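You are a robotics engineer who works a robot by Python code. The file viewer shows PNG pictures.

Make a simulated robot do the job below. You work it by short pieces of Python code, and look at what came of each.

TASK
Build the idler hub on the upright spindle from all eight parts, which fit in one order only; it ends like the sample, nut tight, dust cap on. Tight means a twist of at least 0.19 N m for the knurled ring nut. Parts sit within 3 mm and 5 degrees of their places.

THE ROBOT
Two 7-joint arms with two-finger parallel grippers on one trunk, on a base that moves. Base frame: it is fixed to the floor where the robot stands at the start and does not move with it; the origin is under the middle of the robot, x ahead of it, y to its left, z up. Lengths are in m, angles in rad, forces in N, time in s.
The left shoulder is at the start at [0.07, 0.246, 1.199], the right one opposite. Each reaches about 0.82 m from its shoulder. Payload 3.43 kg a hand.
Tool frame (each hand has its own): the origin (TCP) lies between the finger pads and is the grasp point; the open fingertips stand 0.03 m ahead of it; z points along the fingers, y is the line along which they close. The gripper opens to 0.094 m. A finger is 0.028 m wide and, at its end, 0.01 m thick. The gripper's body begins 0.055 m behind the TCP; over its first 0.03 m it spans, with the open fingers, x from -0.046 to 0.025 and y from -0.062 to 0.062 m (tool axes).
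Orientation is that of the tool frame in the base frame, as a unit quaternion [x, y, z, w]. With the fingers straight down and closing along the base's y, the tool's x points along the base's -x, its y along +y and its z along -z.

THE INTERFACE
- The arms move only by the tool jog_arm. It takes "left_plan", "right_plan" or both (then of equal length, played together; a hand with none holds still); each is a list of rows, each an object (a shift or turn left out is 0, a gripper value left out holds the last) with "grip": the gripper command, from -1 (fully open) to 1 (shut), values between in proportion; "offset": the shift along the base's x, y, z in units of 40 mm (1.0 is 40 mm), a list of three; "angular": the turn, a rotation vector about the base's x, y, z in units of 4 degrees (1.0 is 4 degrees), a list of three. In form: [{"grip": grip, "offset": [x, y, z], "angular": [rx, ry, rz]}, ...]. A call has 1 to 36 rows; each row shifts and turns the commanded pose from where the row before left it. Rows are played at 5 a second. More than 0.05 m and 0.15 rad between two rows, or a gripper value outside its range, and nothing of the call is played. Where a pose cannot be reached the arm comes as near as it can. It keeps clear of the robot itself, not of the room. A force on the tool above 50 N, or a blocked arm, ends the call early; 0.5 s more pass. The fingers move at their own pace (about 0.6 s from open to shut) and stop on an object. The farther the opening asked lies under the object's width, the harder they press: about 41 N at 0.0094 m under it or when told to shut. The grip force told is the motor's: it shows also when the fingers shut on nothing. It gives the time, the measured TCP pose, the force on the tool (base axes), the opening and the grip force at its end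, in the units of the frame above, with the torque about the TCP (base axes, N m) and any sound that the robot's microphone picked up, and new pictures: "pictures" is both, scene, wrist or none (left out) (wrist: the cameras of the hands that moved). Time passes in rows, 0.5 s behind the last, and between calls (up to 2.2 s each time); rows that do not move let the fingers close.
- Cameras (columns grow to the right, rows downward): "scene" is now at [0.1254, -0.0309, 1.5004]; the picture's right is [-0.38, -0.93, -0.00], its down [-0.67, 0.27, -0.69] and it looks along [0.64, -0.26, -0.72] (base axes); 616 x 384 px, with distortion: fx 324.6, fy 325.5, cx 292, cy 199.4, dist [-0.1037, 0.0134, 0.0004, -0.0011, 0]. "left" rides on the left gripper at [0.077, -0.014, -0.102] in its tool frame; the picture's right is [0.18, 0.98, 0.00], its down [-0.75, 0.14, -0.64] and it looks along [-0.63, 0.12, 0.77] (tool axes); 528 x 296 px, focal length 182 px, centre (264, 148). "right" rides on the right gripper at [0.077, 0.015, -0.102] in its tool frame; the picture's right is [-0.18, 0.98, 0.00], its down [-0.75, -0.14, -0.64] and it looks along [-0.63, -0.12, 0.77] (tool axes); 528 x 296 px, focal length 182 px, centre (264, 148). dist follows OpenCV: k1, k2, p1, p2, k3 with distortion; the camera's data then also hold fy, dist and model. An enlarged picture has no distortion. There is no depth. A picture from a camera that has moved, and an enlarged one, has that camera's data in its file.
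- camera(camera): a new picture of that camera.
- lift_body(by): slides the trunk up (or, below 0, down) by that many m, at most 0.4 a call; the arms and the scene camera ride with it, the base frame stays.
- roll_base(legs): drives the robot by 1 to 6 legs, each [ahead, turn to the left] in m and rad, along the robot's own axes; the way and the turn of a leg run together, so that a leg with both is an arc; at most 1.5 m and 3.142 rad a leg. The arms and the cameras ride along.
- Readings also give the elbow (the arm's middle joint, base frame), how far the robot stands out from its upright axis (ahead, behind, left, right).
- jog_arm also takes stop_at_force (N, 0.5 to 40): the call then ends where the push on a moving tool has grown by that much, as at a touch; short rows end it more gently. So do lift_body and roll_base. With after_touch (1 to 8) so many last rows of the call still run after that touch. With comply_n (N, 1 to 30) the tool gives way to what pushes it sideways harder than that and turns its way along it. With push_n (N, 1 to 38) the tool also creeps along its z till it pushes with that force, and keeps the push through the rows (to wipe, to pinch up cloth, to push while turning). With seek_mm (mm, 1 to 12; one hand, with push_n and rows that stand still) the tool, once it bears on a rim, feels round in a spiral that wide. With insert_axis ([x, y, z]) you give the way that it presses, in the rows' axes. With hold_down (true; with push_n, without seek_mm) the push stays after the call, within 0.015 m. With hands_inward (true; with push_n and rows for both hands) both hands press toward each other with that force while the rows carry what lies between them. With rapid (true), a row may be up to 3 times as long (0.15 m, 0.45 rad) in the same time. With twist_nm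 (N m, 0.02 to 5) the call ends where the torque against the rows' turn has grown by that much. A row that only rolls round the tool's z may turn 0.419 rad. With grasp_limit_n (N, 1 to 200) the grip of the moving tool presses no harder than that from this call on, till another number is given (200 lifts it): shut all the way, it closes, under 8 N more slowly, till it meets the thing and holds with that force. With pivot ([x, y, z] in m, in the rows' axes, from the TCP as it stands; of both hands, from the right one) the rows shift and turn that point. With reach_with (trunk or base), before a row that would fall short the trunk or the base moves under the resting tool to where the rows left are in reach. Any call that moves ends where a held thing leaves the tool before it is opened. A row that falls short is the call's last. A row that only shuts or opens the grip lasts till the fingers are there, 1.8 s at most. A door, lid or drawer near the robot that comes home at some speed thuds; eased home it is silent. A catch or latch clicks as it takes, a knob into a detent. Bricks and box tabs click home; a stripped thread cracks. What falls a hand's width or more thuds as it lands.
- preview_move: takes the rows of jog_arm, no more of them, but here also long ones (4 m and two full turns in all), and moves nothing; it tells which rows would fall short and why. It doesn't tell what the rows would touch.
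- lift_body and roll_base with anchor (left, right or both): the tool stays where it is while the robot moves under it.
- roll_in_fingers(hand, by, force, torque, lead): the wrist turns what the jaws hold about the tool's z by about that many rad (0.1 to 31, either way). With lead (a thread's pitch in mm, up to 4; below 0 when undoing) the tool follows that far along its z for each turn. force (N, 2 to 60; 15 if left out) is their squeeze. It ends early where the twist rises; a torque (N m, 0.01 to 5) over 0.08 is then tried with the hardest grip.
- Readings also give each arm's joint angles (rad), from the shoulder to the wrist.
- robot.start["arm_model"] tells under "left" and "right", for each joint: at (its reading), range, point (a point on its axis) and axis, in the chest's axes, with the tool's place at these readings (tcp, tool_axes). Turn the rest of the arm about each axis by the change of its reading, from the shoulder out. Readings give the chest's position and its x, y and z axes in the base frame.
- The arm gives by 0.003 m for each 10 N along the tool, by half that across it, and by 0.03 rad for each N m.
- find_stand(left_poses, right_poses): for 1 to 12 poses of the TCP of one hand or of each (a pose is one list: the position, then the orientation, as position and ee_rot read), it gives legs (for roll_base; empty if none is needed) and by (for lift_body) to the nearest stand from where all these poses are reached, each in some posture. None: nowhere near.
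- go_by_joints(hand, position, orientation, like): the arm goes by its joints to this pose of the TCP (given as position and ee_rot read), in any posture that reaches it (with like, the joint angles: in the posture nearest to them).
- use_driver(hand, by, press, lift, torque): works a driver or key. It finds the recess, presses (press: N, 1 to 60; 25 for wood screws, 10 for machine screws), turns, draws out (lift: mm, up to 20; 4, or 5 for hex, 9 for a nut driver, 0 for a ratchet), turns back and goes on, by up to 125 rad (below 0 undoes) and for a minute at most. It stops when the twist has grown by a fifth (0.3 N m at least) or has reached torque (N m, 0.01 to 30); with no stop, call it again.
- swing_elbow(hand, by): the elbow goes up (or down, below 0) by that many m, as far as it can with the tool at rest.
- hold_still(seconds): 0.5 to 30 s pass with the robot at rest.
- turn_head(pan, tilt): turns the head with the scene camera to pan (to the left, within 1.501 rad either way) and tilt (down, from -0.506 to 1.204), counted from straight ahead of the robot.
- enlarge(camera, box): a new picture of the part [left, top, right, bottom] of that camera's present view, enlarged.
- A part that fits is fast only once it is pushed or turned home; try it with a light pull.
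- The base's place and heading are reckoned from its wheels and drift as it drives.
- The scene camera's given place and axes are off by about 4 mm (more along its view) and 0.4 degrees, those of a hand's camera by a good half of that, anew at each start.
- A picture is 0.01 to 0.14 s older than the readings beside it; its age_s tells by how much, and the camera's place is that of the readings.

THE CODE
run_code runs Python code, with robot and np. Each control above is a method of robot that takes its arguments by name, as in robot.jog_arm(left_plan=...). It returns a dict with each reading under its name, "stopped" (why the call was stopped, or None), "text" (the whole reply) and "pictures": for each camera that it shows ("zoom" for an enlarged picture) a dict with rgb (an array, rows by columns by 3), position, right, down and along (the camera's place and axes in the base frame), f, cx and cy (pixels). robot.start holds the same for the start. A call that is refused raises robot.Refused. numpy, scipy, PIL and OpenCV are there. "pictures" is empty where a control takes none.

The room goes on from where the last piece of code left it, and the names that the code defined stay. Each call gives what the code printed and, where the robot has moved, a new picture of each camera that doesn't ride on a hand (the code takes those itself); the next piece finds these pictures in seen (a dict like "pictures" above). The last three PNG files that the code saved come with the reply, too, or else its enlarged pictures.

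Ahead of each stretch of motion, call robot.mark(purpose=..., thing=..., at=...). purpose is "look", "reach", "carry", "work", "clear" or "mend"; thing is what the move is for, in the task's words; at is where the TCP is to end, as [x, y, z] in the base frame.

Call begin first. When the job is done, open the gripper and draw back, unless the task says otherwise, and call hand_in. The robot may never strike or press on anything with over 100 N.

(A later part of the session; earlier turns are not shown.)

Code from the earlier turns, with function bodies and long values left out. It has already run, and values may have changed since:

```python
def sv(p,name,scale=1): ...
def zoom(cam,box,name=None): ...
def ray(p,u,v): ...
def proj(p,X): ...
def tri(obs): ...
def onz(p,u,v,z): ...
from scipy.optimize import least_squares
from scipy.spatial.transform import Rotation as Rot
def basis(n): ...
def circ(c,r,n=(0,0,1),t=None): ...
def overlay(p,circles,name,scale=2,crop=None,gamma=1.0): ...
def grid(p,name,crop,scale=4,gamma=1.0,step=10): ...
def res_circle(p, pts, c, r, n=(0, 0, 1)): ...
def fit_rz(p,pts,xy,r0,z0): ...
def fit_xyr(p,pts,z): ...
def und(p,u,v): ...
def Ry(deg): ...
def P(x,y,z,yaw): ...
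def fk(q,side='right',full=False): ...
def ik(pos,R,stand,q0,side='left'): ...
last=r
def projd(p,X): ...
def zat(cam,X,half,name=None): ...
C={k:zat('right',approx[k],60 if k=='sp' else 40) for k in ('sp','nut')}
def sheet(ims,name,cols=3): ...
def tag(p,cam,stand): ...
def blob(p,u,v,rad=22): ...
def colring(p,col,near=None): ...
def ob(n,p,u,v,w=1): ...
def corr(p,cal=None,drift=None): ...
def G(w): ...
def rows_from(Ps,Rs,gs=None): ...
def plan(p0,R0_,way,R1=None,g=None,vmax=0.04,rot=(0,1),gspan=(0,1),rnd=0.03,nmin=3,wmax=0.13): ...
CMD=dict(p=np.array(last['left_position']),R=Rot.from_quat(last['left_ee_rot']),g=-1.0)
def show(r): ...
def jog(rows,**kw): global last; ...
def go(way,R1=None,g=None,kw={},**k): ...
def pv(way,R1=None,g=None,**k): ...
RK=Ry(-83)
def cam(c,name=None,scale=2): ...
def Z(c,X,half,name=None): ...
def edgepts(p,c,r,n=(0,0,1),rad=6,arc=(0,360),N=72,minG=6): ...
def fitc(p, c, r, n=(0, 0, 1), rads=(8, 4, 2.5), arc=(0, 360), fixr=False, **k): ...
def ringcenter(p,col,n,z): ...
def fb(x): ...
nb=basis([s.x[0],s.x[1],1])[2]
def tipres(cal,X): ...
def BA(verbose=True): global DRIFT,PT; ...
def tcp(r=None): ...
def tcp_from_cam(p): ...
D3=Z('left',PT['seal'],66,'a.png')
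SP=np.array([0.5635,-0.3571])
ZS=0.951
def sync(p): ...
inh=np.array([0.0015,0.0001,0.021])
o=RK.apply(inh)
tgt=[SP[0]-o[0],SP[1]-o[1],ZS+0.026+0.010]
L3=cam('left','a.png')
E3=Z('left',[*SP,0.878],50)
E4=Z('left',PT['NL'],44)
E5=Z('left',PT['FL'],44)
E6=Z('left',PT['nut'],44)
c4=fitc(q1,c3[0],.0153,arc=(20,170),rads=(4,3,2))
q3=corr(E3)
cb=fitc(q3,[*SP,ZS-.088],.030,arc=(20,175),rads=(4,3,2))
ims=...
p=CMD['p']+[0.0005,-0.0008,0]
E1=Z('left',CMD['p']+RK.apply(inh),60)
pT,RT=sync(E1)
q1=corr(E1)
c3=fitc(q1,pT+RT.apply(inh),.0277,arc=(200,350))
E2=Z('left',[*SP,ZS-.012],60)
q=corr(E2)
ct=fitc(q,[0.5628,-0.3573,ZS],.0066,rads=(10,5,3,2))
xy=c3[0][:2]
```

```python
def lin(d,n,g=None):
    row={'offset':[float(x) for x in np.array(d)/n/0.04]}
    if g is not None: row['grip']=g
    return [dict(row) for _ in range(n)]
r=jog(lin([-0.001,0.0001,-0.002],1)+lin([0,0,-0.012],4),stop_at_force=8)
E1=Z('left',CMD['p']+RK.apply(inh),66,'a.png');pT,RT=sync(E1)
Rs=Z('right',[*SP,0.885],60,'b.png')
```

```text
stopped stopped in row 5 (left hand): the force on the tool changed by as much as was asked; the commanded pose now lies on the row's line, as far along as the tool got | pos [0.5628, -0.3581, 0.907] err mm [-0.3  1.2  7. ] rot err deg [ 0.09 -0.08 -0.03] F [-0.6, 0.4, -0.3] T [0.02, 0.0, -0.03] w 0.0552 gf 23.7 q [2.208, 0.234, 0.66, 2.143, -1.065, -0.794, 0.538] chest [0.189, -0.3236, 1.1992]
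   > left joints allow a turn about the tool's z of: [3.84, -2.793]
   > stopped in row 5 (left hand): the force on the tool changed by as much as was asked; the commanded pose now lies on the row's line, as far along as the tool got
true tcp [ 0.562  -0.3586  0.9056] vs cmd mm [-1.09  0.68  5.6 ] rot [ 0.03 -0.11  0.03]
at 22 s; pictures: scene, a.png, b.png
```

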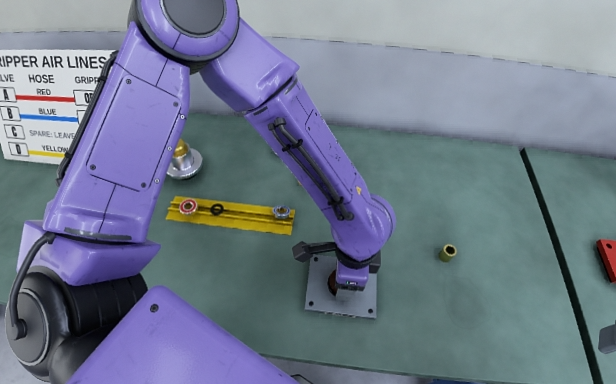

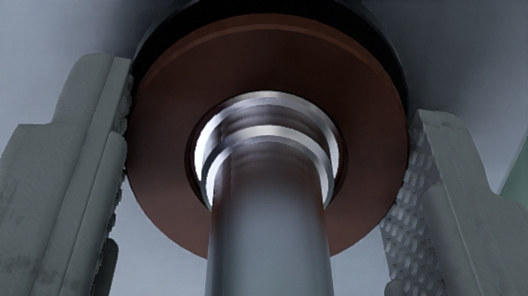

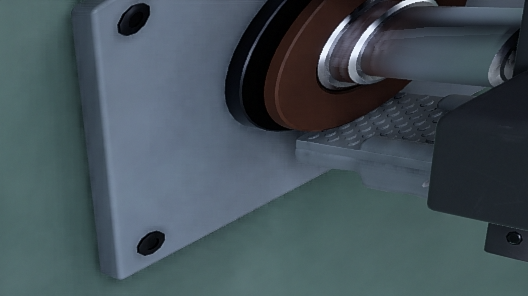

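```python
qr0=corr(C['sp']);qr=corr(Rs)
print(C['sp']['position'],Rs['position'],C['sp']['f'],Rs['f'],C['sp']['cx'],Rs['cx'])
xy=[0.5634,-0.3570]
cs=[([*xy,ZS-.088],.03),([*xy,ZS-.081],.03),([*xy,ZS-.073],.022),([*xy,ZS-.068],.015),([*xy,ZS-.059],.0125),([*xy,ZS-.015],.00995)]
q1=corr(E1);c3=fitc(q1,pT+RT.apply(inh),.0277,arc=(200,350));print(c3[:3],RT.inv().apply(c3[0]-pT))
sheet([overlay(qr0,cs,None,4,[200,0,528,150],.6),overlay(qr,[([*xy,ZS-.073],.0277),([*xy,ZS-.068],.0277),([*xy,ZS-.068],.015)],None,4,[200,0,528,150],.6)],'d.png',1)
```

```text
[ 0.3701 -0.6684  1.2559] [ 0.3701 -0.6682  1.256 ] 798.7 798.7 -633.6 -633.6
(array([ 0.562 , -0.357 ,  0.8846]), np.float64(0.027746282948287), 0.026042454116956503) [0.0016 0.0002 0.021 ]
at 22 s; pictures: d.png
```

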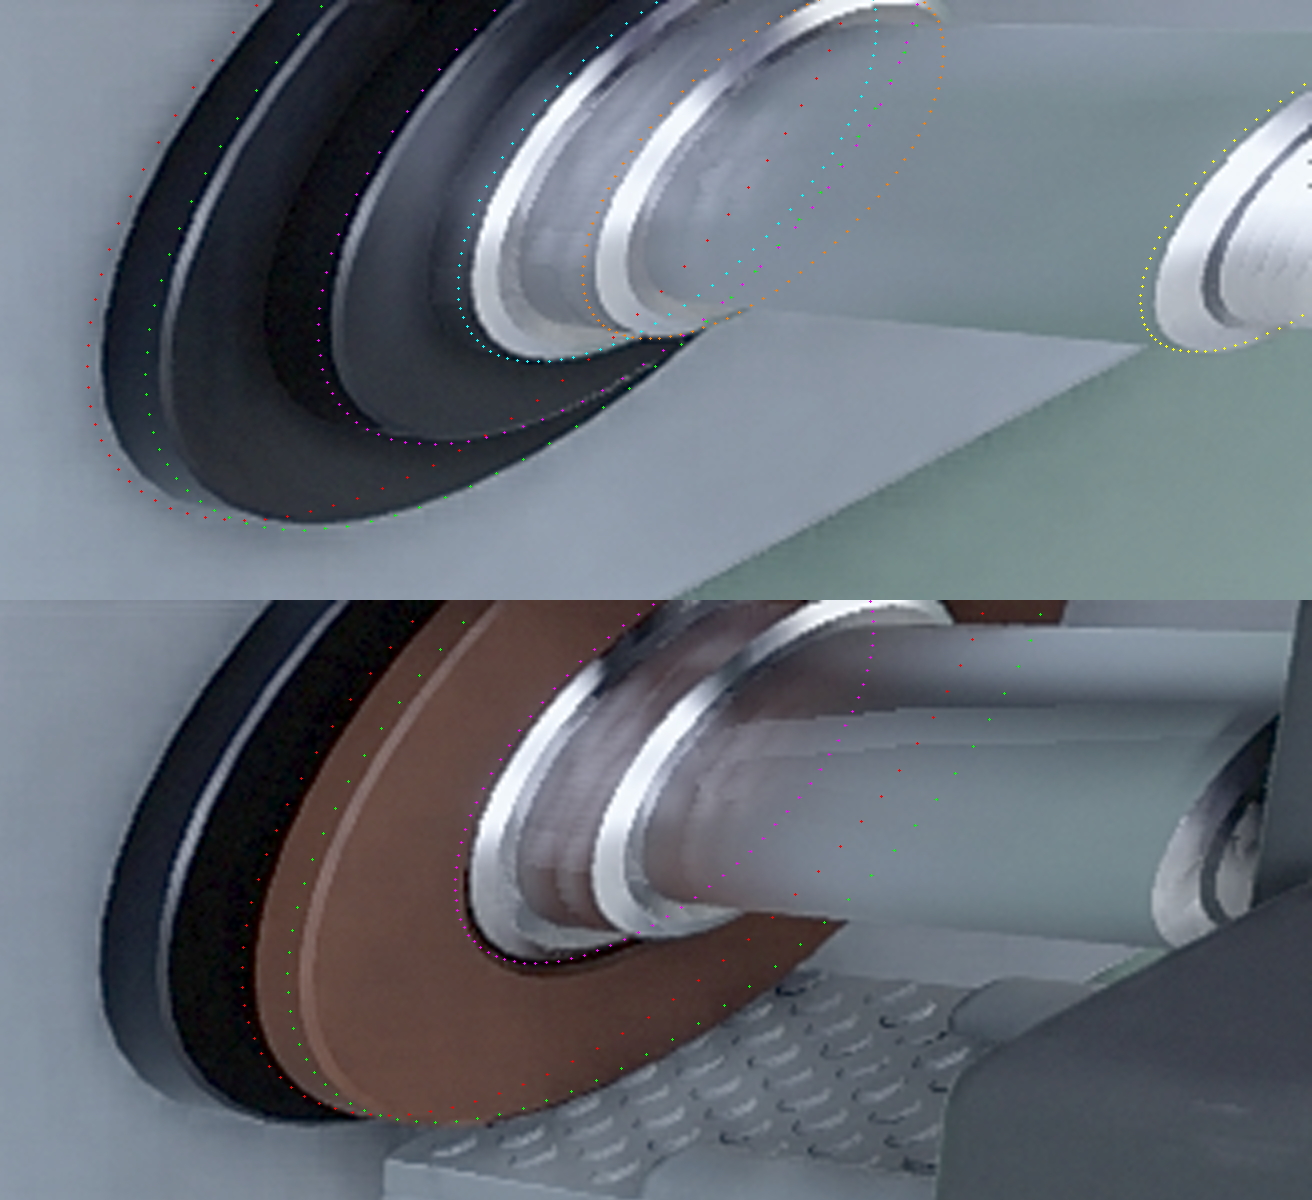

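```python
CMD['p']=(pT+np.array(last['left_position']))/2;ZS=0.9525
print('seat cmd',CMD['p'])
ax=np.cross([0,0,1],nb);RB=Rot.from_rotvec(ax/np.linalg.norm(ax)*np.arccos(nb[2]))*Ry(6.7)
cb=PT['blue']+[0,0,0.0005];hov=cb+nb*0.055
p=CMD['p'].copy()
robot.mark(purpose='clear',thing='seal ring on the spindle',at=[p[0],p[1],1.0])
r=jog([{'grip':G(0.066)}])
rows=plan(p,CMD['R'],[[p[0],p[1],1.02],cb+nb*0.11,hov],RB,G(0.060),rot=(0.22,0.92),gspan=(0.3,0.8))
print(len(rows),robot.preview_move(left_plan=rows)['text'])
```

```text
seat cmd [ 0.5624 -0.3584  0.9063]
stopped None | pos [0.5629, -0.3583, 0.9069] err mm [0.5 0.1 0.6] rot err deg [ 0.09 -0.08 -0.03] F [0.4, 0.1, -0.7] T [0.03, -0.01, -0.01] w 0.0662 gf 0.0 q [2.208, 0.234, 0.66, 2.142, -1.066, -0.792, 0.538] chest [0.1891, -0.3238, 1.1993]
   > left_mean force: [-0.05, 0.02, 0.25]
   > right_mean force: [-0.22, -0.21, 0.33]
   > left joints allow a turn about the tool's z of: [3.84, -2.793]
21 every row is in reach
at 23 s; pictures: scene
```

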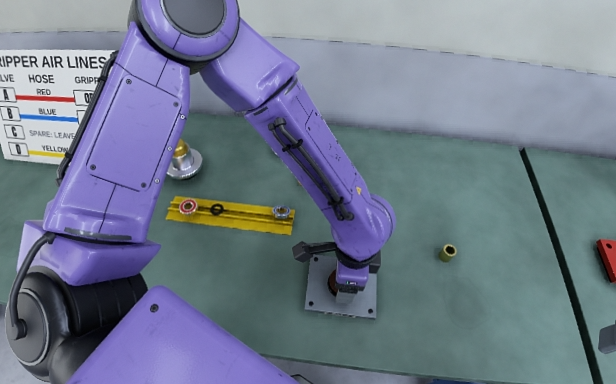

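```python
robot.mark(purpose='reach',thing='blue inner bearing, tilted on the rack',at=list(cb+nb*0.023))
r=jog(rows)
H1=Z('left',cb,50);pT,RT=sync(H1);q=corr(H1)
def fitring(p,col,c0,n0,r):
    # full pose of the coloured seal ring of known radius
    q=corr(p);pts=colring(p,col)[0];pts=pts[::max(1,len(pts)//120)]
    s=least_squares(lambda x:res_circle(q,pts,x[:3],r,(x[3],x[4],1)),np.r_[c0,n0[0]/n0[2],n0[1]/n0[2]],x_scale=[1e-3]*3+[.02]*2,loss='soft_l1',f_scale=.5)
    n=basis([s.x[3],s.x[4],1])[2];print('ring',s.x[:3],n,'tilt',round(np.degrees(np.arccos(n[2])),2),'res',np.median(np.abs(s.fun)));return s.x[:3],n
print(ringcenter(H1,'blue',nb,cb[2]))
c,n=fitring(H1,'blue',cb,nb,0.01815)
overlay(q,[(c,.01815,n),(c-n*.001,.021,n),(c-n*.009,.021,n),(c-n*.001,.0126,n)],'a.png',3)
Z('scene',[*SP,.9],44,'b.png')
```

```text
stopped None | pos [0.7242, -0.1865, 0.92] err mm [1.4 0.7 0.4] rot err deg [0.07 0.2  0.07] F [-0.3, -0.4, 0.2] T [0.01, -0.05, -0.04] w 0.0601 gf 0.1 q [2.176, 0.538, 0.269, 1.578, -0.133, -1.285, 0.941] chest [0.1893, -0.3235, 1.1992]
   > left joints allow a turn about the tool's z of: [4.538, -2.793]
true tcp [ 0.7245 -0.1883  0.9195] vs cmd mm [ 1.67 -1.05 -0.08] rot [0.09 0.25 0.11]
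(array([267.9926, 148.3597]), array([ 0.7009, -0.1902,  0.8685]), np.float64(0.018172948896184482), np.float64(0.1082148335015179))
ring [ 0.7009 -0.1902  0.8687] [0.3893 0.0435 0.9201] tilt 23.06 res 0.09733272064464565
at 27 s; pictures: scene, a.png, b.png
```

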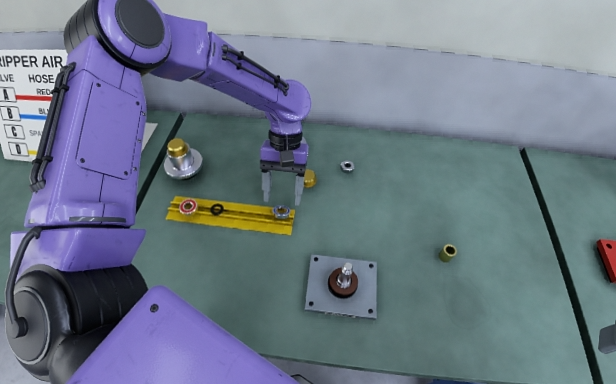

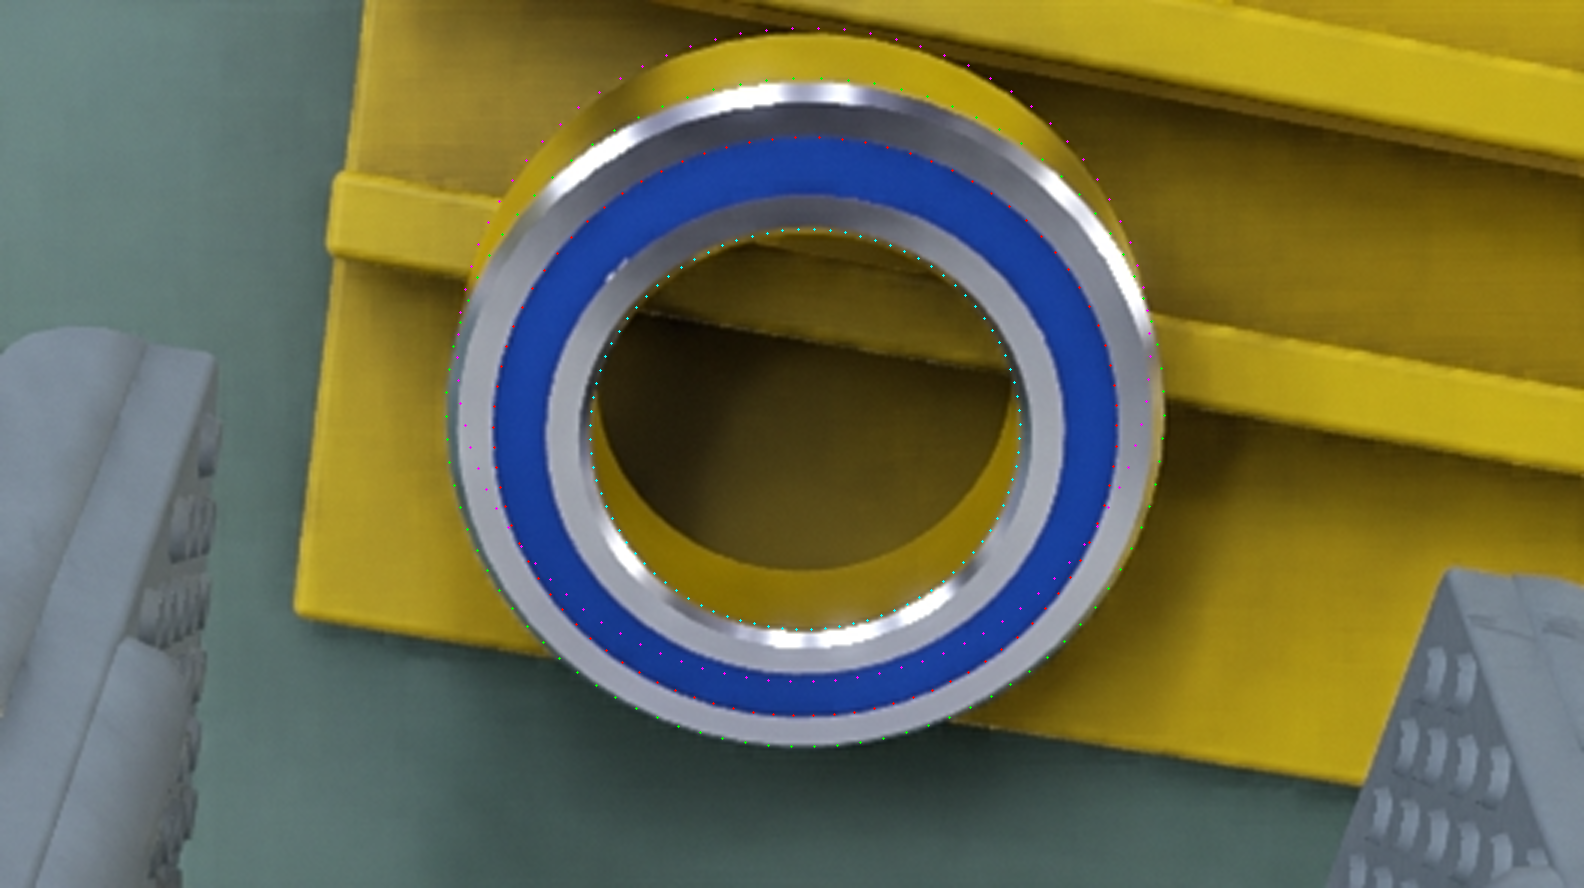

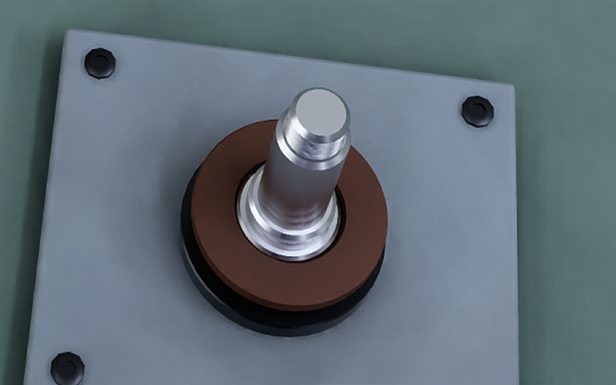

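```python
CMD['p']=pT.copy();cb=c.copy()
r=go([cb+nb*0.0235],g=G(0.054),vmax=0.015)
H2=Z('left',cb,56);pT,RT=sync(H2);c,n=fitring(H2,'blue',cb,nb,0.01815);rel=RT.inv().apply(c-pT);print('rel',rel,RT.inv().apply(n))
if abs(rel[1])<0.0025 and abs(rel[0])<0.003 and 0.0205<rel[2]<0.025:
    r=jog([{'grip':1.0}],grasp_limit_n=40)
    H3=Z('left',cb,56,'a.png');pT,RT=sync(H3);c,n=fitring(H3,'blue',cb,nb,0.01815);print('rel',RT.inv().apply(c-pT),RT.inv().apply(n))
Z('scene',cb,44,'b.png')
```

```text
stopped None | pos [0.7088, -0.1881, 0.8896] err mm [-1.2  1.1 -0.8] rot err deg [0.07 0.2  0.07] F [-0.4, 0.2, 0.3] T [-0.01, -0.03, 0.02] w 0.0551 gf 0.1 q [2.128, 0.531, 0.262, 1.611, -0.175, -1.183, 0.915] chest [0.1892, -0.3237, 1.1992]
   > left joints allow a turn about the tool's z of: [4.538, -2.793]
true tcp [ 0.7097 -0.1888  0.8898] vs cmd mm [-0.32  0.44 -0.56] rot [0.18 0.12 0.03]
ring [ 0.701  -0.1892  0.867 ] [0.3865 0.0329 0.9217] tilt 22.83 res 0.14438221793173256
rel [-0.001   0.0004  0.0244] [ 0.0054 -0.0074 -1.    ]
stopped None | pos [0.7089, -0.1879, 0.8894] err mm [-1.1  1.3 -1. ] rot err deg [0.09 0.2  0.18] F [0.8, -0.3, 0.4] T [-0.03, 0.02, 0.0] w 0.0405 gf 41.0 q [2.128, 0.531, 0.262, 1.609, -0.175, -1.183, 0.915] chest [0.1891, -0.3236, 1.1992]
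   > left_mean force: [0.08, 0.13, -0.06]
   > right_mean force: [0.08, -0.12, -0.46]
   > left joints allow a turn about the tool's z of: [4.538, -2.793]
true tcp [ 0.7098 -0.1886  0.8896] vs cmd mm [-0.23  0.6  -0.77] rot [0.16 0.12 0.03]
ring [ 0.7019 -0.1876  0.8604] [ 0.3458 -0.0079  0.9383] tilt 20.24 res 3.3364232120517308
rel [-0.0043  0.0018  0.0299] [ 0.0536 -0.0434 -0.9976]
at 30 s; pictures: scene, a.png, b.png
```

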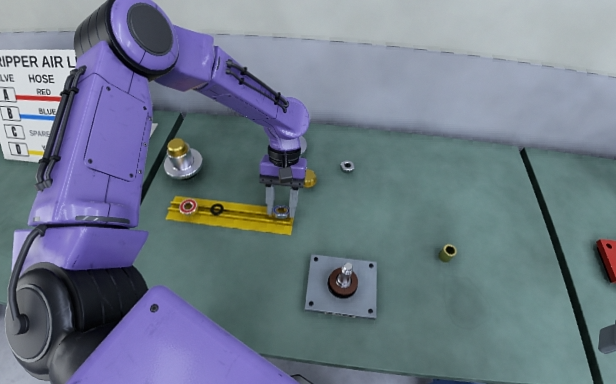

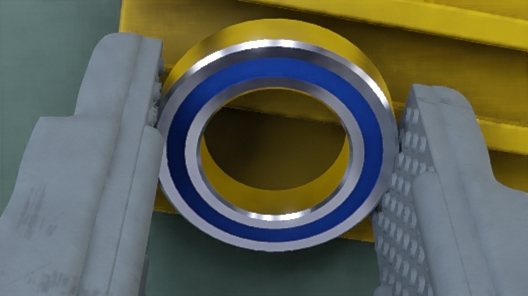

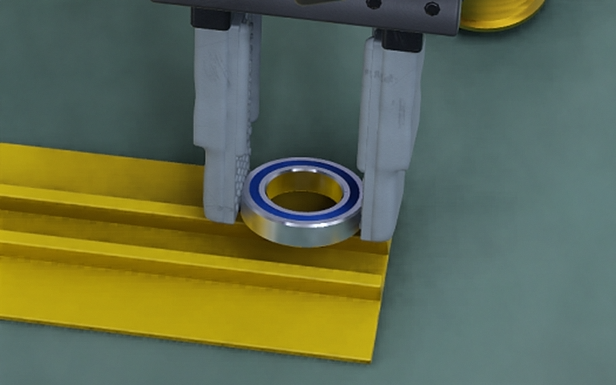

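```python
def fitpose(p,c0,n0,model,rads=(4,2.5),free=(),fixn=False,verbose=True):
    # model: list of (radius, depth below the top face, arc centred on the side towards(0)/away(180) from the camera, half width)
    q=corr(p);x=np.r_[c0,n0[0]/n0[2],n0[1]/n0[2],[m[0] for m in model]];x0=x.copy()
    for rad in rads:
        a,b,n=basis([x[3],x[4],1]);d=q['position']-x[:3];az=np.degrees(np.arctan2(d@b,d@a))
        E=[edgepts(q,x[:3]-n*m[1],x[5+i],n,rad,(az+m[2]-m[3],az+m[2]+m[3]),N=max(10,int(m[3]/2))) for i,m in enumerate(model)]
        def f(x):
            n=basis([x[3],x[4],1])[2]
            return np.concatenate([res_circle(q,e,x[:3]-n*m[1],x[5+i],n) for i,(m,e) in enumerate(zip(model,E)) if len(e)]+[[(x[5+i]-m[0])*(0 if i in free else 1e7) for i,m in enumerate(model)],(x[3:5]-x0[3:5])*(1e6 if fixn else 0)])
        s=least_squares(f,x,x_scale=[1e-3]*3+[.02]*2+[1e-3]*len(model),loss='soft_l1',f_scale=.4);x=s.x
    n=basis([x[3],x[4],1])[2]
    if verbose: print('fit',x[:3],n,'radii',x[5:]*1000,'res',round(float(np.median(np.abs(s.fun))),2),round(float(np.percentile(np.abs(s.fun),90)),2),[len(e) for e in E])
    return x[:3],n,x[5:]
mb=[(.01815,0,0,180),(.0151,0,0,180),(.021,.001,90,20),(.021,.001,-90,20)]
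c,n,rr=fitpose(H1,cb,nb,mb,free=(0,1))
c,n,rr2=fitpose(H2,cb,nb,mb,rads=(6,3,2),free=(0,1))
rr=(rr+rr2)/2;MB=[(rr[0],0,0,180),(rr[1],0,0,180)]
c,n,_=fitpose(H3,c,nb,MB,rads=(6,3,2));inh=RT.inv().apply(c-pT);inn=RT.inv().apply(n);print('rel',inh,inn)
```

```text
fit [ 0.701  -0.1902  0.8686] [0.3926 0.0451 0.9186] radii [18.2605 15.124  21.     21.    ] res 0.04 0.26 [90, 90, 10, 10]
fit [ 0.701  -0.1894  0.8682] [0.3912 0.0443 0.9193] radii [18.2332 15.1022 21.     21.    ] res 0.04 0.5 [90, 90, 10, 10]
fit [ 0.7013 -0.1892  0.8682] [0.3954 0.0351 0.9178] radii [18.2469 15.1131] res 0.22 0.49 [90, 90]
rel [-0.0006  0.0003  0.023 ] [-0.0044 -0.0066 -1.    ]
at 30 s; pictures: none, as the robot has not moved
```

```python
ZS=0.9515;SP=np.array([0.5630,-0.3573]);RS=Ry(6.7);CMD['p']=pT.copy()
o=RS.apply(inh);tgt=[SP[0]-o[0],SP[1]-o[1],ZS+0.032+0.007]
robot.mark(purpose='carry',thing='blue inner bearing onto the spindle',at=[tgt[0],tgt[1],0.917])
r=go([pT+nb*0.04,[tgt[0]+0.04,tgt[1]+0.05,1.008],[tgt[0],tgt[1],1.008],tgt],RS,rot=(0.1,0.8))
def look_held(model,half=56,name='d.png',top=True):
    global pT,RT,inh,inn
    p=Z('left',np.array(last['left_position'])+CMD['R'].apply(inh),half);pT,RT=sync(p)
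    c,n,_=fitpose(p,pT+RT.apply(inh),RT.apply(inn),model,rads=(5,3,2));inh=RT.inv().apply(c-pT);inn=RT.inv().apply(n);print('rel',inh,inn)
    return p,c,n
H4,c,n=look_held(MB)
ct=fitpose(H4,[*SP,ZS],[0,0,1],[(.00666,0,180,80)],rads=(8,4,2),fixn=True)
print(fitc(corr(H4),[*SP,ZS],.00666,arc=(-70,85),fixr=True)[:3])
H5=Z('left',[*SP,0.884],56);print('seal',fitc(corr(H5),[*SP,ZS-.0685],.028,arc=(100,270),fixr=True)[:3])
sheet([overlay(corr(H4),[(c,MB[0][0],n),([*c[:2],ZS],.00666)],None),overlay(corr(H5),[([*c[:2],ZS-.059],.0125),([*c[:2],ZS-.068],.015),([*c[:2],ZS-.081],.03)],None)],'d.png',1)
```

```text
stopped None | pos [0.5614, -0.3575, 0.991] err mm [-1.1  0.2  0.5] rot err deg [0.34 0.02 0.18] F [0.5, -0.8, -0.2] T [0.03, -0.01, 0.01] w 0.0405 gf 41.5 q [2.67, 0.009, 0.548, 2.201, -0.284, -0.682, 1.494] chest [0.1891, -0.3237, 1.1994]
   > left joints allow a turn about the tool's z of: [5.934, -1.571]
true tcp [ 0.5619 -0.3582  0.9909] vs cmd mm [-0.52 -0.5   0.4 ] rot [0.3  0.1  0.03]
fit [ 0.5624 -0.3577  0.9679] [ 0.0069 -0.0109  0.9999] radii [18.2469 15.1131] res 0.19 0.49 [90, 90]
rel [-0.0006  0.0003  0.023 ] [-0.0045 -0.0063 -1.    ]
fit [ 0.5647 -0.3565  0.9484] [0. 0. 1.] radii [6.66] res 0.01 0.23 [40]
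(array([ 0.5628, -0.3571,  0.9515]), np.float64(0.006659954075481324), 0.23725205832721966)
seal (array([ 0.5625, -0.3576,  0.883 ]), np.float64(0.027999994258124727), 0.5328081410213702)
at 32 s; pictures: scene, d.png
```

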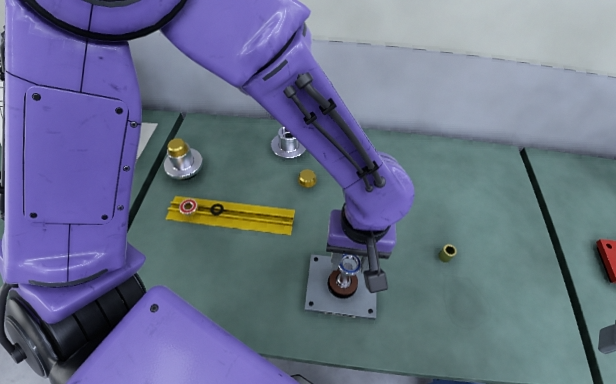

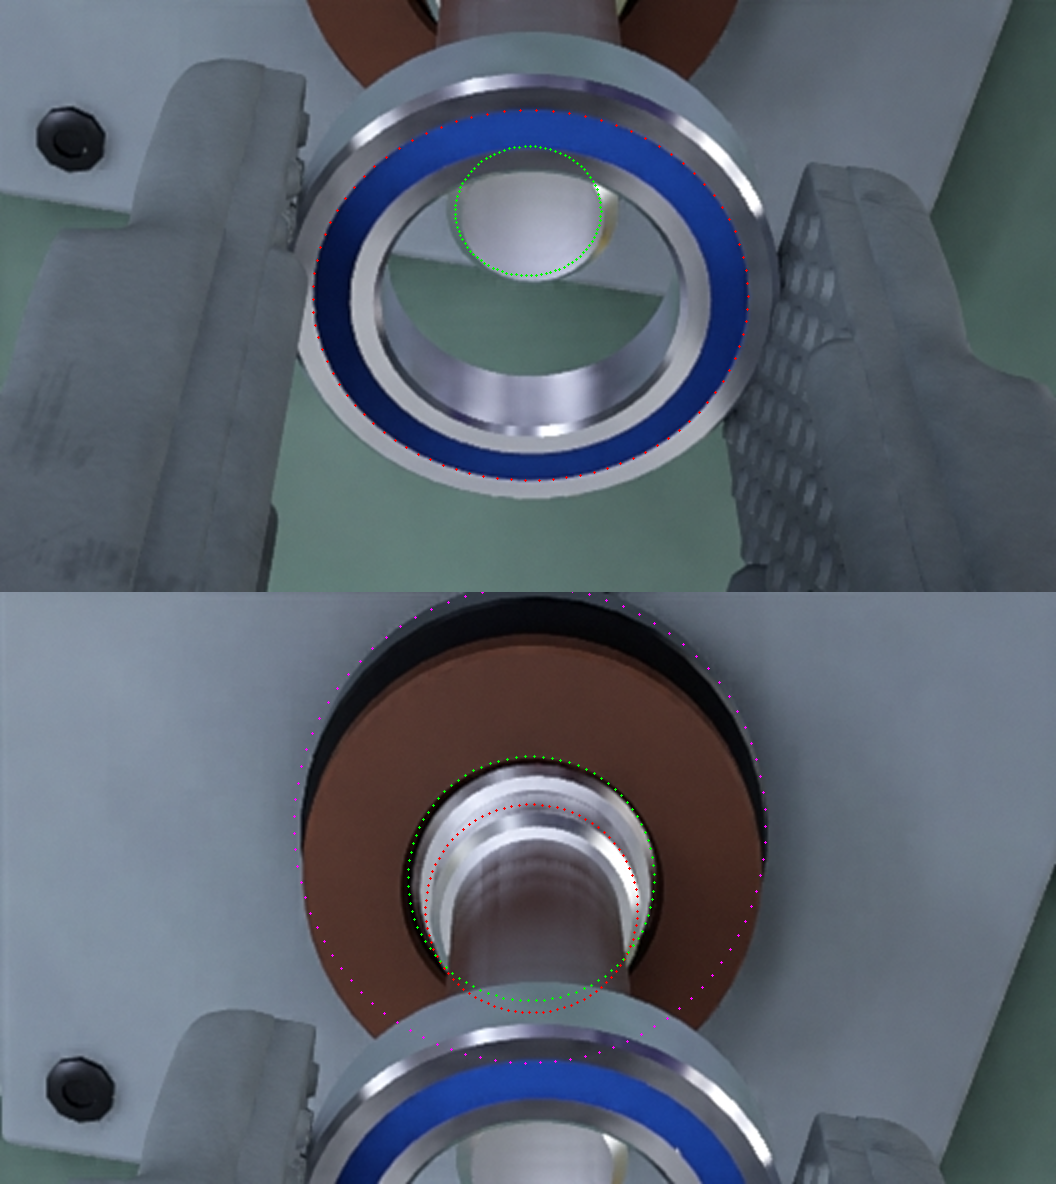

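```python
dR=Rot.from_rotvec(np.cross(n,[0,0,1])*0.7);CMD['p']=pT.copy()
o=(dR*RT).apply(inh+[0,0,.006]);SP=np.array([0.5630,-0.3571])
r=go([[SP[0]-o[0],SP[1]-o[1],0.9295]],dR*CMD['R'],vmax=0.02)
H4,c,n=look_held(MB)
H5=Z('left',[*SP,ZS-.015],56)
def az(p,c):
    d=corr(p)['position']-np.array(c);return np.degrees(np.arctan2(d[1],d[0]))
a=az(H5,[*SP,ZS]);sh=fitc(corr(H5),[*SP,ZS-.015],.0099,arc=(a-110,a+110),rads=(8,4,2));print('shaft top',sh[:3])
sheet([overlay(corr(H4),[(c,MB[0][0],n),(c,.0099)],None),overlay(corr(H5),[([*c[:2],ZS-.015],.0099),(sh[0],sh[1])],None)],'d.png',1)
```

```text
stopped None | pos [0.5622, -0.3556, 0.9299] err mm [-0.2  1.8  0.4] rot err deg [0.09 0.26 0.18] F [0.1, 0.9, -1.0] T [0.01, -0.02, -0.01] w 0.0405 gf 40.6 q [2.522, -0.115, 0.478, 2.173, -0.367, -0.466, 1.459] chest [0.1891, -0.3238, 1.1994]
   > left joints allow a turn about the tool's z of: [5.411, -1.047]
true tcp [ 0.5635 -0.3576  0.9292] vs cmd mm [ 1.06 -0.2  -0.33] rot [0.21 0.22 0.12]
fit [ 0.5641 -0.3573  0.9062] [-0.0031 -0.0048  1.    ] radii [18.2469 15.1131] res 0.23 0.76 [79, 75]
rel [-0.0006  0.0003  0.023 ] [ 0.0033 -0.0085 -1.    ]
shaft top (array([ 0.5635, -0.3577,  0.9365]), np.float64(0.009921437681787416), 0.14544318741066553)
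at 34 s; pictures: scene, d.png
```

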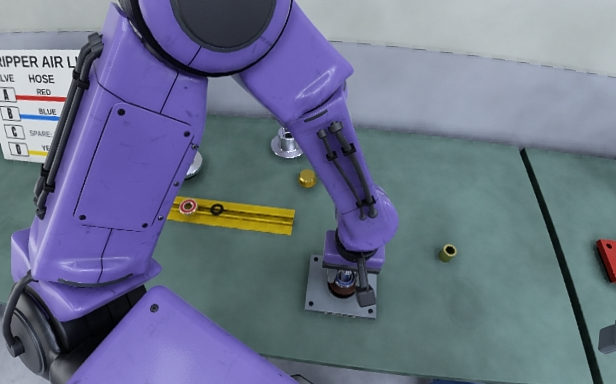

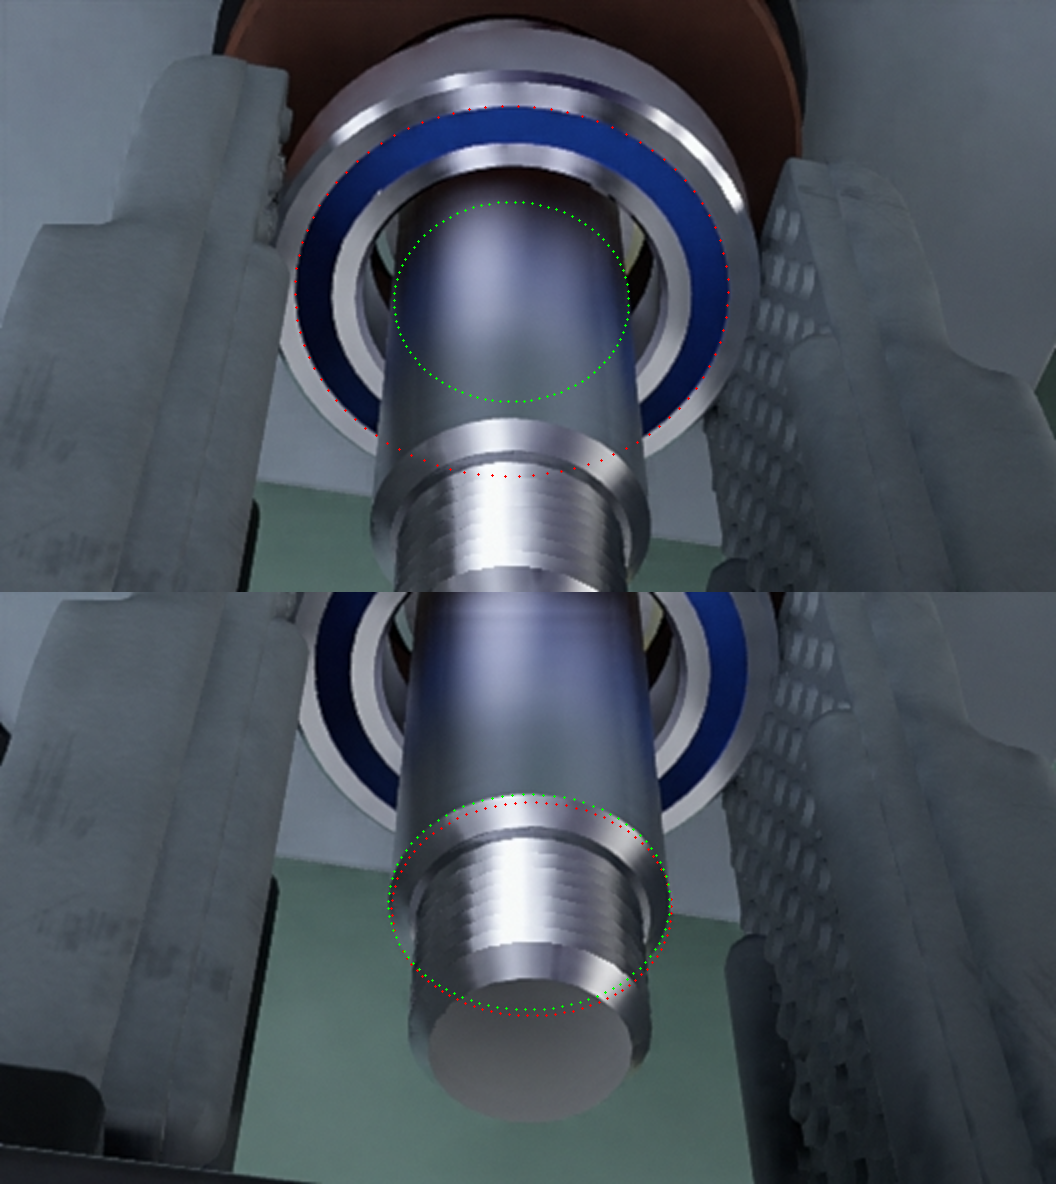

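```python
CMD['p']=pT.copy()
r=jog(lin([-0.0006,-0.0002,-0.002],1)+lin([0,0,-0.015],5),stop_at_force=12)
H4,c,n=look_held(MB)
Rs=Z('right',[*SP,0.885],60)
sheet([overlay(corr(H4),[],None),overlay(corr(Rs),[],None)],'d.png',1)
```

```text
stopped stopped in row 6 (left hand): the force on the tool changed by as much as was asked; the commanded pose now lies on the row's line, as far along as the tool got | pos [0.5628, -0.3556, 0.916] err mm [-0.1  2.2  3.8] rot err deg [0.1  0.14 0.18] F [1.1, 0.2, 0.5] T [-0.02, -0.03, 0.0] w 0.0405 gf 40.4 q [2.491, -0.148, 0.464, 2.164, -0.379, -0.421, 1.452] chest [0.1891, -0.3237, 1.1992]
   > left joints allow a turn about the tool's z of: [5.411, -0.698]
   > stopped in row 6 (left hand): the force on the tool changed by as much as was asked; the commanded pose now lies on the row's line, as far along as the tool got
true tcp [ 0.5622 -0.3575  0.9162] vs cmd mm [-0.63  0.25  4.01] rot [0.26 0.08 0.09]
fit [ 0.5628 -0.3572  0.8933] [ 0.0048 -0.0014  1.    ] radii [18.2469 15.1131] res 0.24 0.49 [71, 67]
rel [-0.0006  0.0003  0.0229] [-0.0076 -0.0055 -1.    ]
at 36 s; pictures: scene, d.png
```

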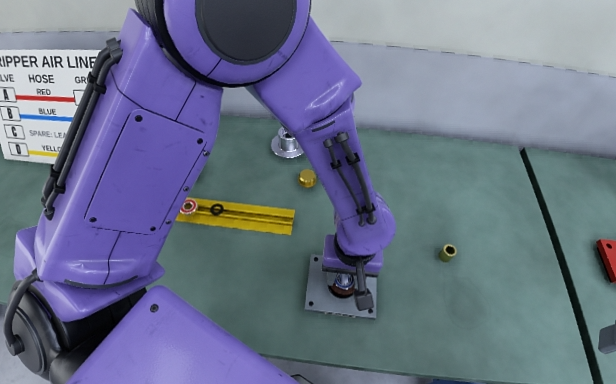

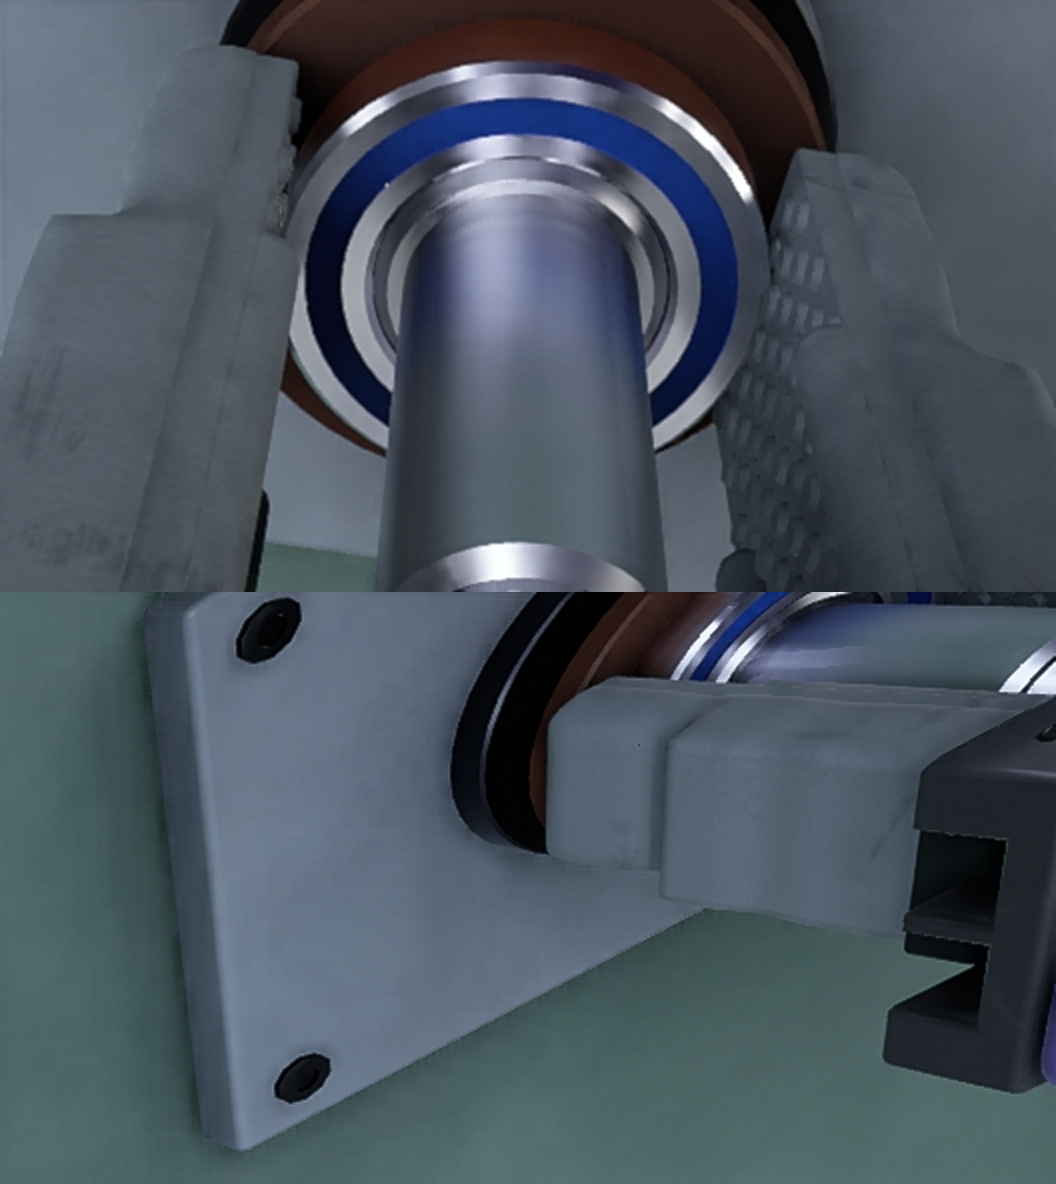

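```python
CMD['p']=pT.copy();p=CMD['p'].copy();SP=np.array([0.5630,-0.3573])
RS=Ry(-15);cs=PT['sleeve'].copy();hov=cs+[0,0,0.045]
CMD['g']=G(0.052)
rows=plan(p,CMD['R'],[[p[0],p[1],1.015],hov+[0,0,0.05],hov],RS,G(0.048),rot=(0.22,0.9),gspan=(0.3,0.8))
t=robot.preview_move(left_plan=rows)['text'];print(len(rows),t)
if 'every row' in t:
    robot.mark(purpose='clear',thing='blue inner bearing on the spindle',at=[p[0],p[1],1.0])
    r=jog([{'grip':G(0.052)}])
    robot.mark(purpose='reach',thing='olive spacer sleeve',at=list(cs+[0,0,0.01]))
    r=jog(rows)
    K1=Z('left',cs-[0,0,.01],46);pT,RT=sync(K1);q=corr(K1)
    co=fitc(q,cs,.0135,rads=(10,5,2));print(co[:3]);ci=fitc(q,co[0],.0103,rads=(5,3,2));print(ci[:3])
    overlay(q,[(co[0],co[1]),(ci[0],ci[1]),(co[0]-[0,0,.032],co[1])],'d.png',3)
    Z('scene',[*SP,.9],44,'b.png')
```

```text
13 every row is in reach
stopped None | pos [0.5614, -0.3552, 0.9165] err mm [-0.8  2.3  0.3] rot err deg [0.22 0.15 0.18] F [-0.2, -0.7, -0.7] T [-0.01, -0.02, 0.01] w 0.0517 gf 0.1 q [2.492, -0.148, 0.463, 2.166, -0.379, -0.417, 1.45] chest [0.189, -0.3237, 1.1994]
   > left_mean force: [0.18, -0.11, 0.24]
   > right_mean force: [-0.1, 0.06, -0.06]
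   > left joints allow a turn about the tool's z of: [5.411, -0.698]
stopped None | pos [0.6868, -0.5667, 0.9274] err mm [-0.1  0.9  1.4] rot err deg [-0.    0.    0.18] F [0.1, 0.8, -0.1] T [-0.01, 0.02, 0.02] w 0.0485 gf 0.1 q [1.862, -0.295, 0.703, 0.942, -0.326, -1.267, 1.272] chest [0.1891, -0.3239, 1.1997]
   > left joints allow a turn about the tool's z of: [4.538, -0.873]
true tcp [ 0.6867 -0.5678  0.9278] vs cmd mm [-0.18 -0.14  1.78] rot [-0.09  0.22  0.18]
(array([ 0.6864, -0.5684,  0.881 ]), np.float64(0.013891963404417618), 0.3848007622791131)
(array([ 0.6864, -0.5684,  0.881 ]), np.float64(0.010354634755195359), 0.4237051230264112)
at 40 s; pictures: scene, d.png, b.png
```

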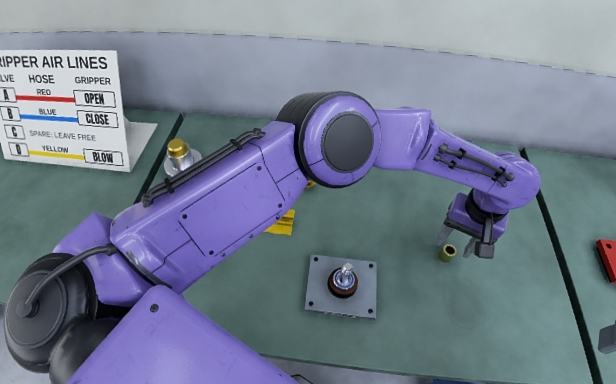

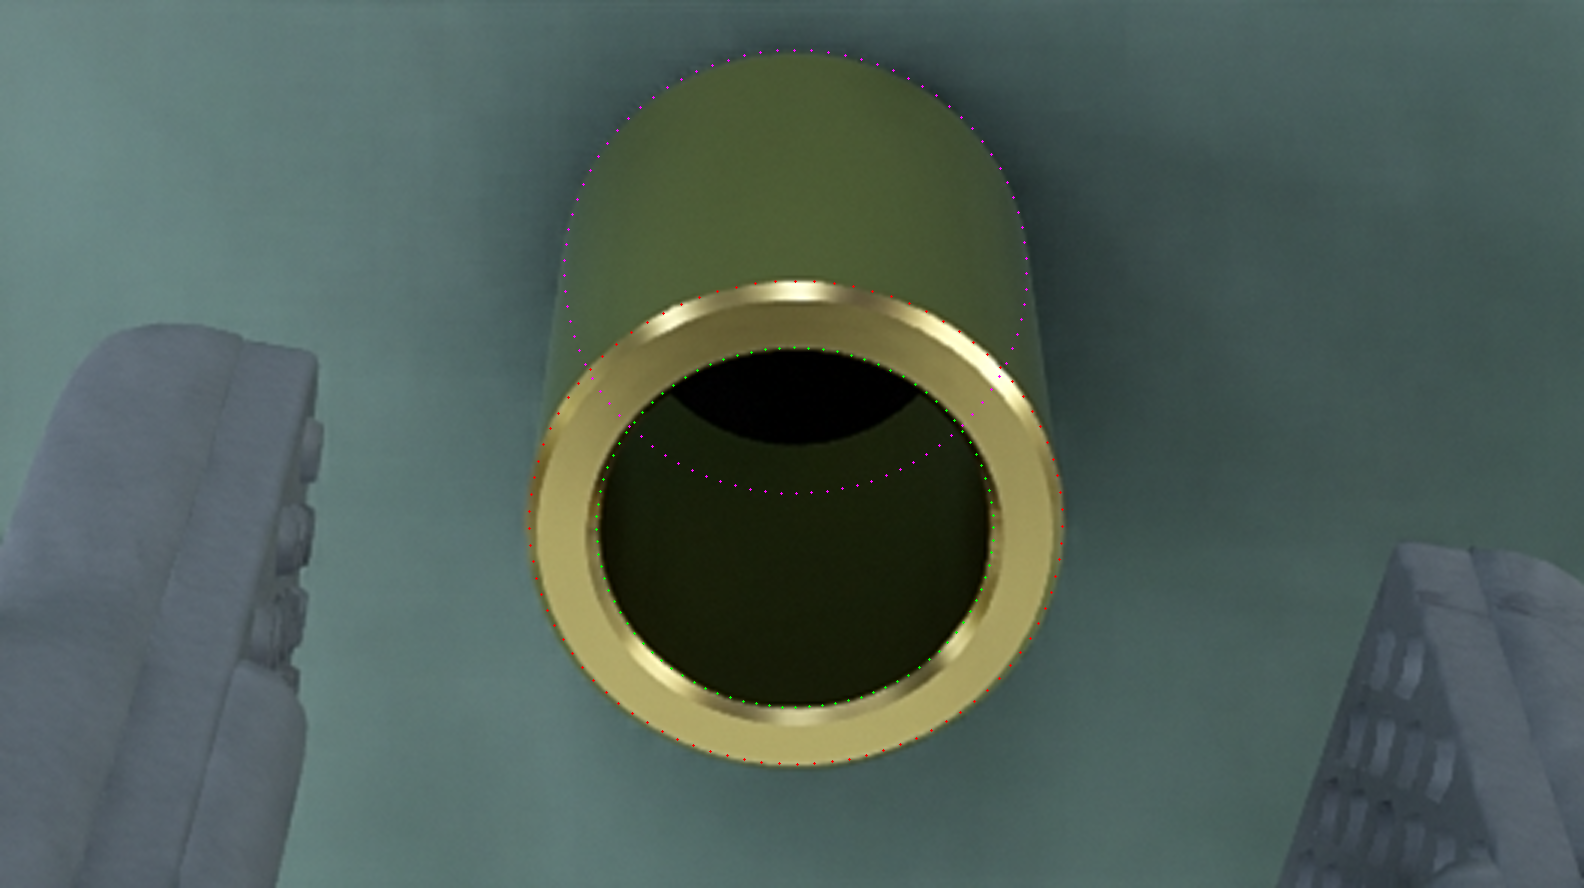

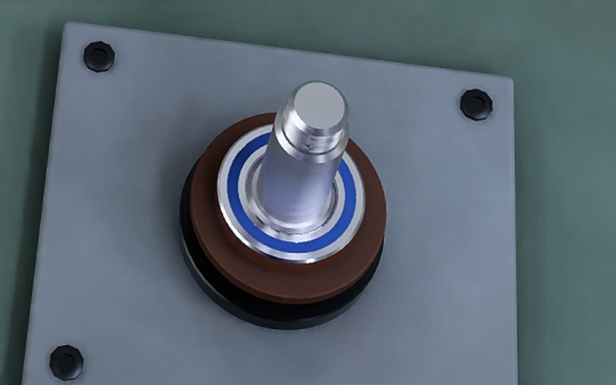

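```python
CMD['p']=pT.copy();cs=co[0].copy()
r=go([cs+[0,0,0.008]],g=G(0.042),vmax=0.016)
r=jog([{'grip':1.0}],grasp_limit_n=40)
MS=[(.014,.0007,0,100),(.01025,.0005,180,100),(.014,.0323,0,60)]
inh=np.array([0,0,0.008]);inn=np.array([0,0,-1.])
K2=Z('left',cs-[0,0,.01],56);pT,RT=sync(K2)
co=fitc(corr(K2),cs,.0139,rads=(12,6,3));print(co[:3])
c,n,rr=fitpose(K2,co[0],[0,0,1],MS[:2],rads=(5,3,2),fixn=True,free=(1,));inh=RT.inv().apply(c-pT);inn=RT.inv().apply(n);print(inh,inn)
overlay(corr(K2),[(c-[0,0,.0007],.014),(c-[0,0,.0005],rr[1]),(c-[0,0,.0323],.014)],'d.png',3)
```

```text
stopped None | pos [0.6863, -0.5665, 0.888] err mm [-0.1  1.9 -1. ] rot err deg [ 0.21 -0.14  0.18] F [0.0, 0.3, 1.0] T [0.02, -0.01, 0.0] w 0.0417 gf 0.1 q [1.758, -0.316, 0.686, 0.883, -0.401, -1.225, 1.269] chest [0.189, -0.3238, 1.1998]
   > left joints allow a turn about the tool's z of: [4.538, -1.047]
stopped None | pos [0.6865, -0.5662, 0.8883] err mm [ 0.1  2.2 -0.7] rot err deg [ 0.21 -0.14  0.18] F [-0.1, -0.5, 0.6] T [0.0, -0.03, 0.01] w 0.0269 gf 41.0 q [1.759, -0.316, 0.686, 0.885, -0.4, -1.225, 1.269] chest [0.1891, -0.3238, 1.1998]
   > left_mean force: [-0.39, 0.32, -0.08]
   > right_mean force: [-0.25, 0.41, 0.03]
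   > left joints allow a turn about the tool's z of: [4.538, -1.047]
true tcp [ 0.6853 -0.5672  0.8876] vs cmd mm [-1.1   1.22 -1.41] rot [ 0.23 -0.18  0.28]
(array([ 0.6864, -0.567 ,  0.881 ]), np.float64(0.013402122706710163), 0.25064238481649787)
fit [ 0.6831 -0.5672  0.8865] [-0. -0.  1.] radii [14.      9.8708] res 0.5 1.24 [32, 50]
[ 0.0022 -0.0006  0.0011] [-0.0021  0.0047 -1.    ]
at 42 s; pictures: scene, d.png
```

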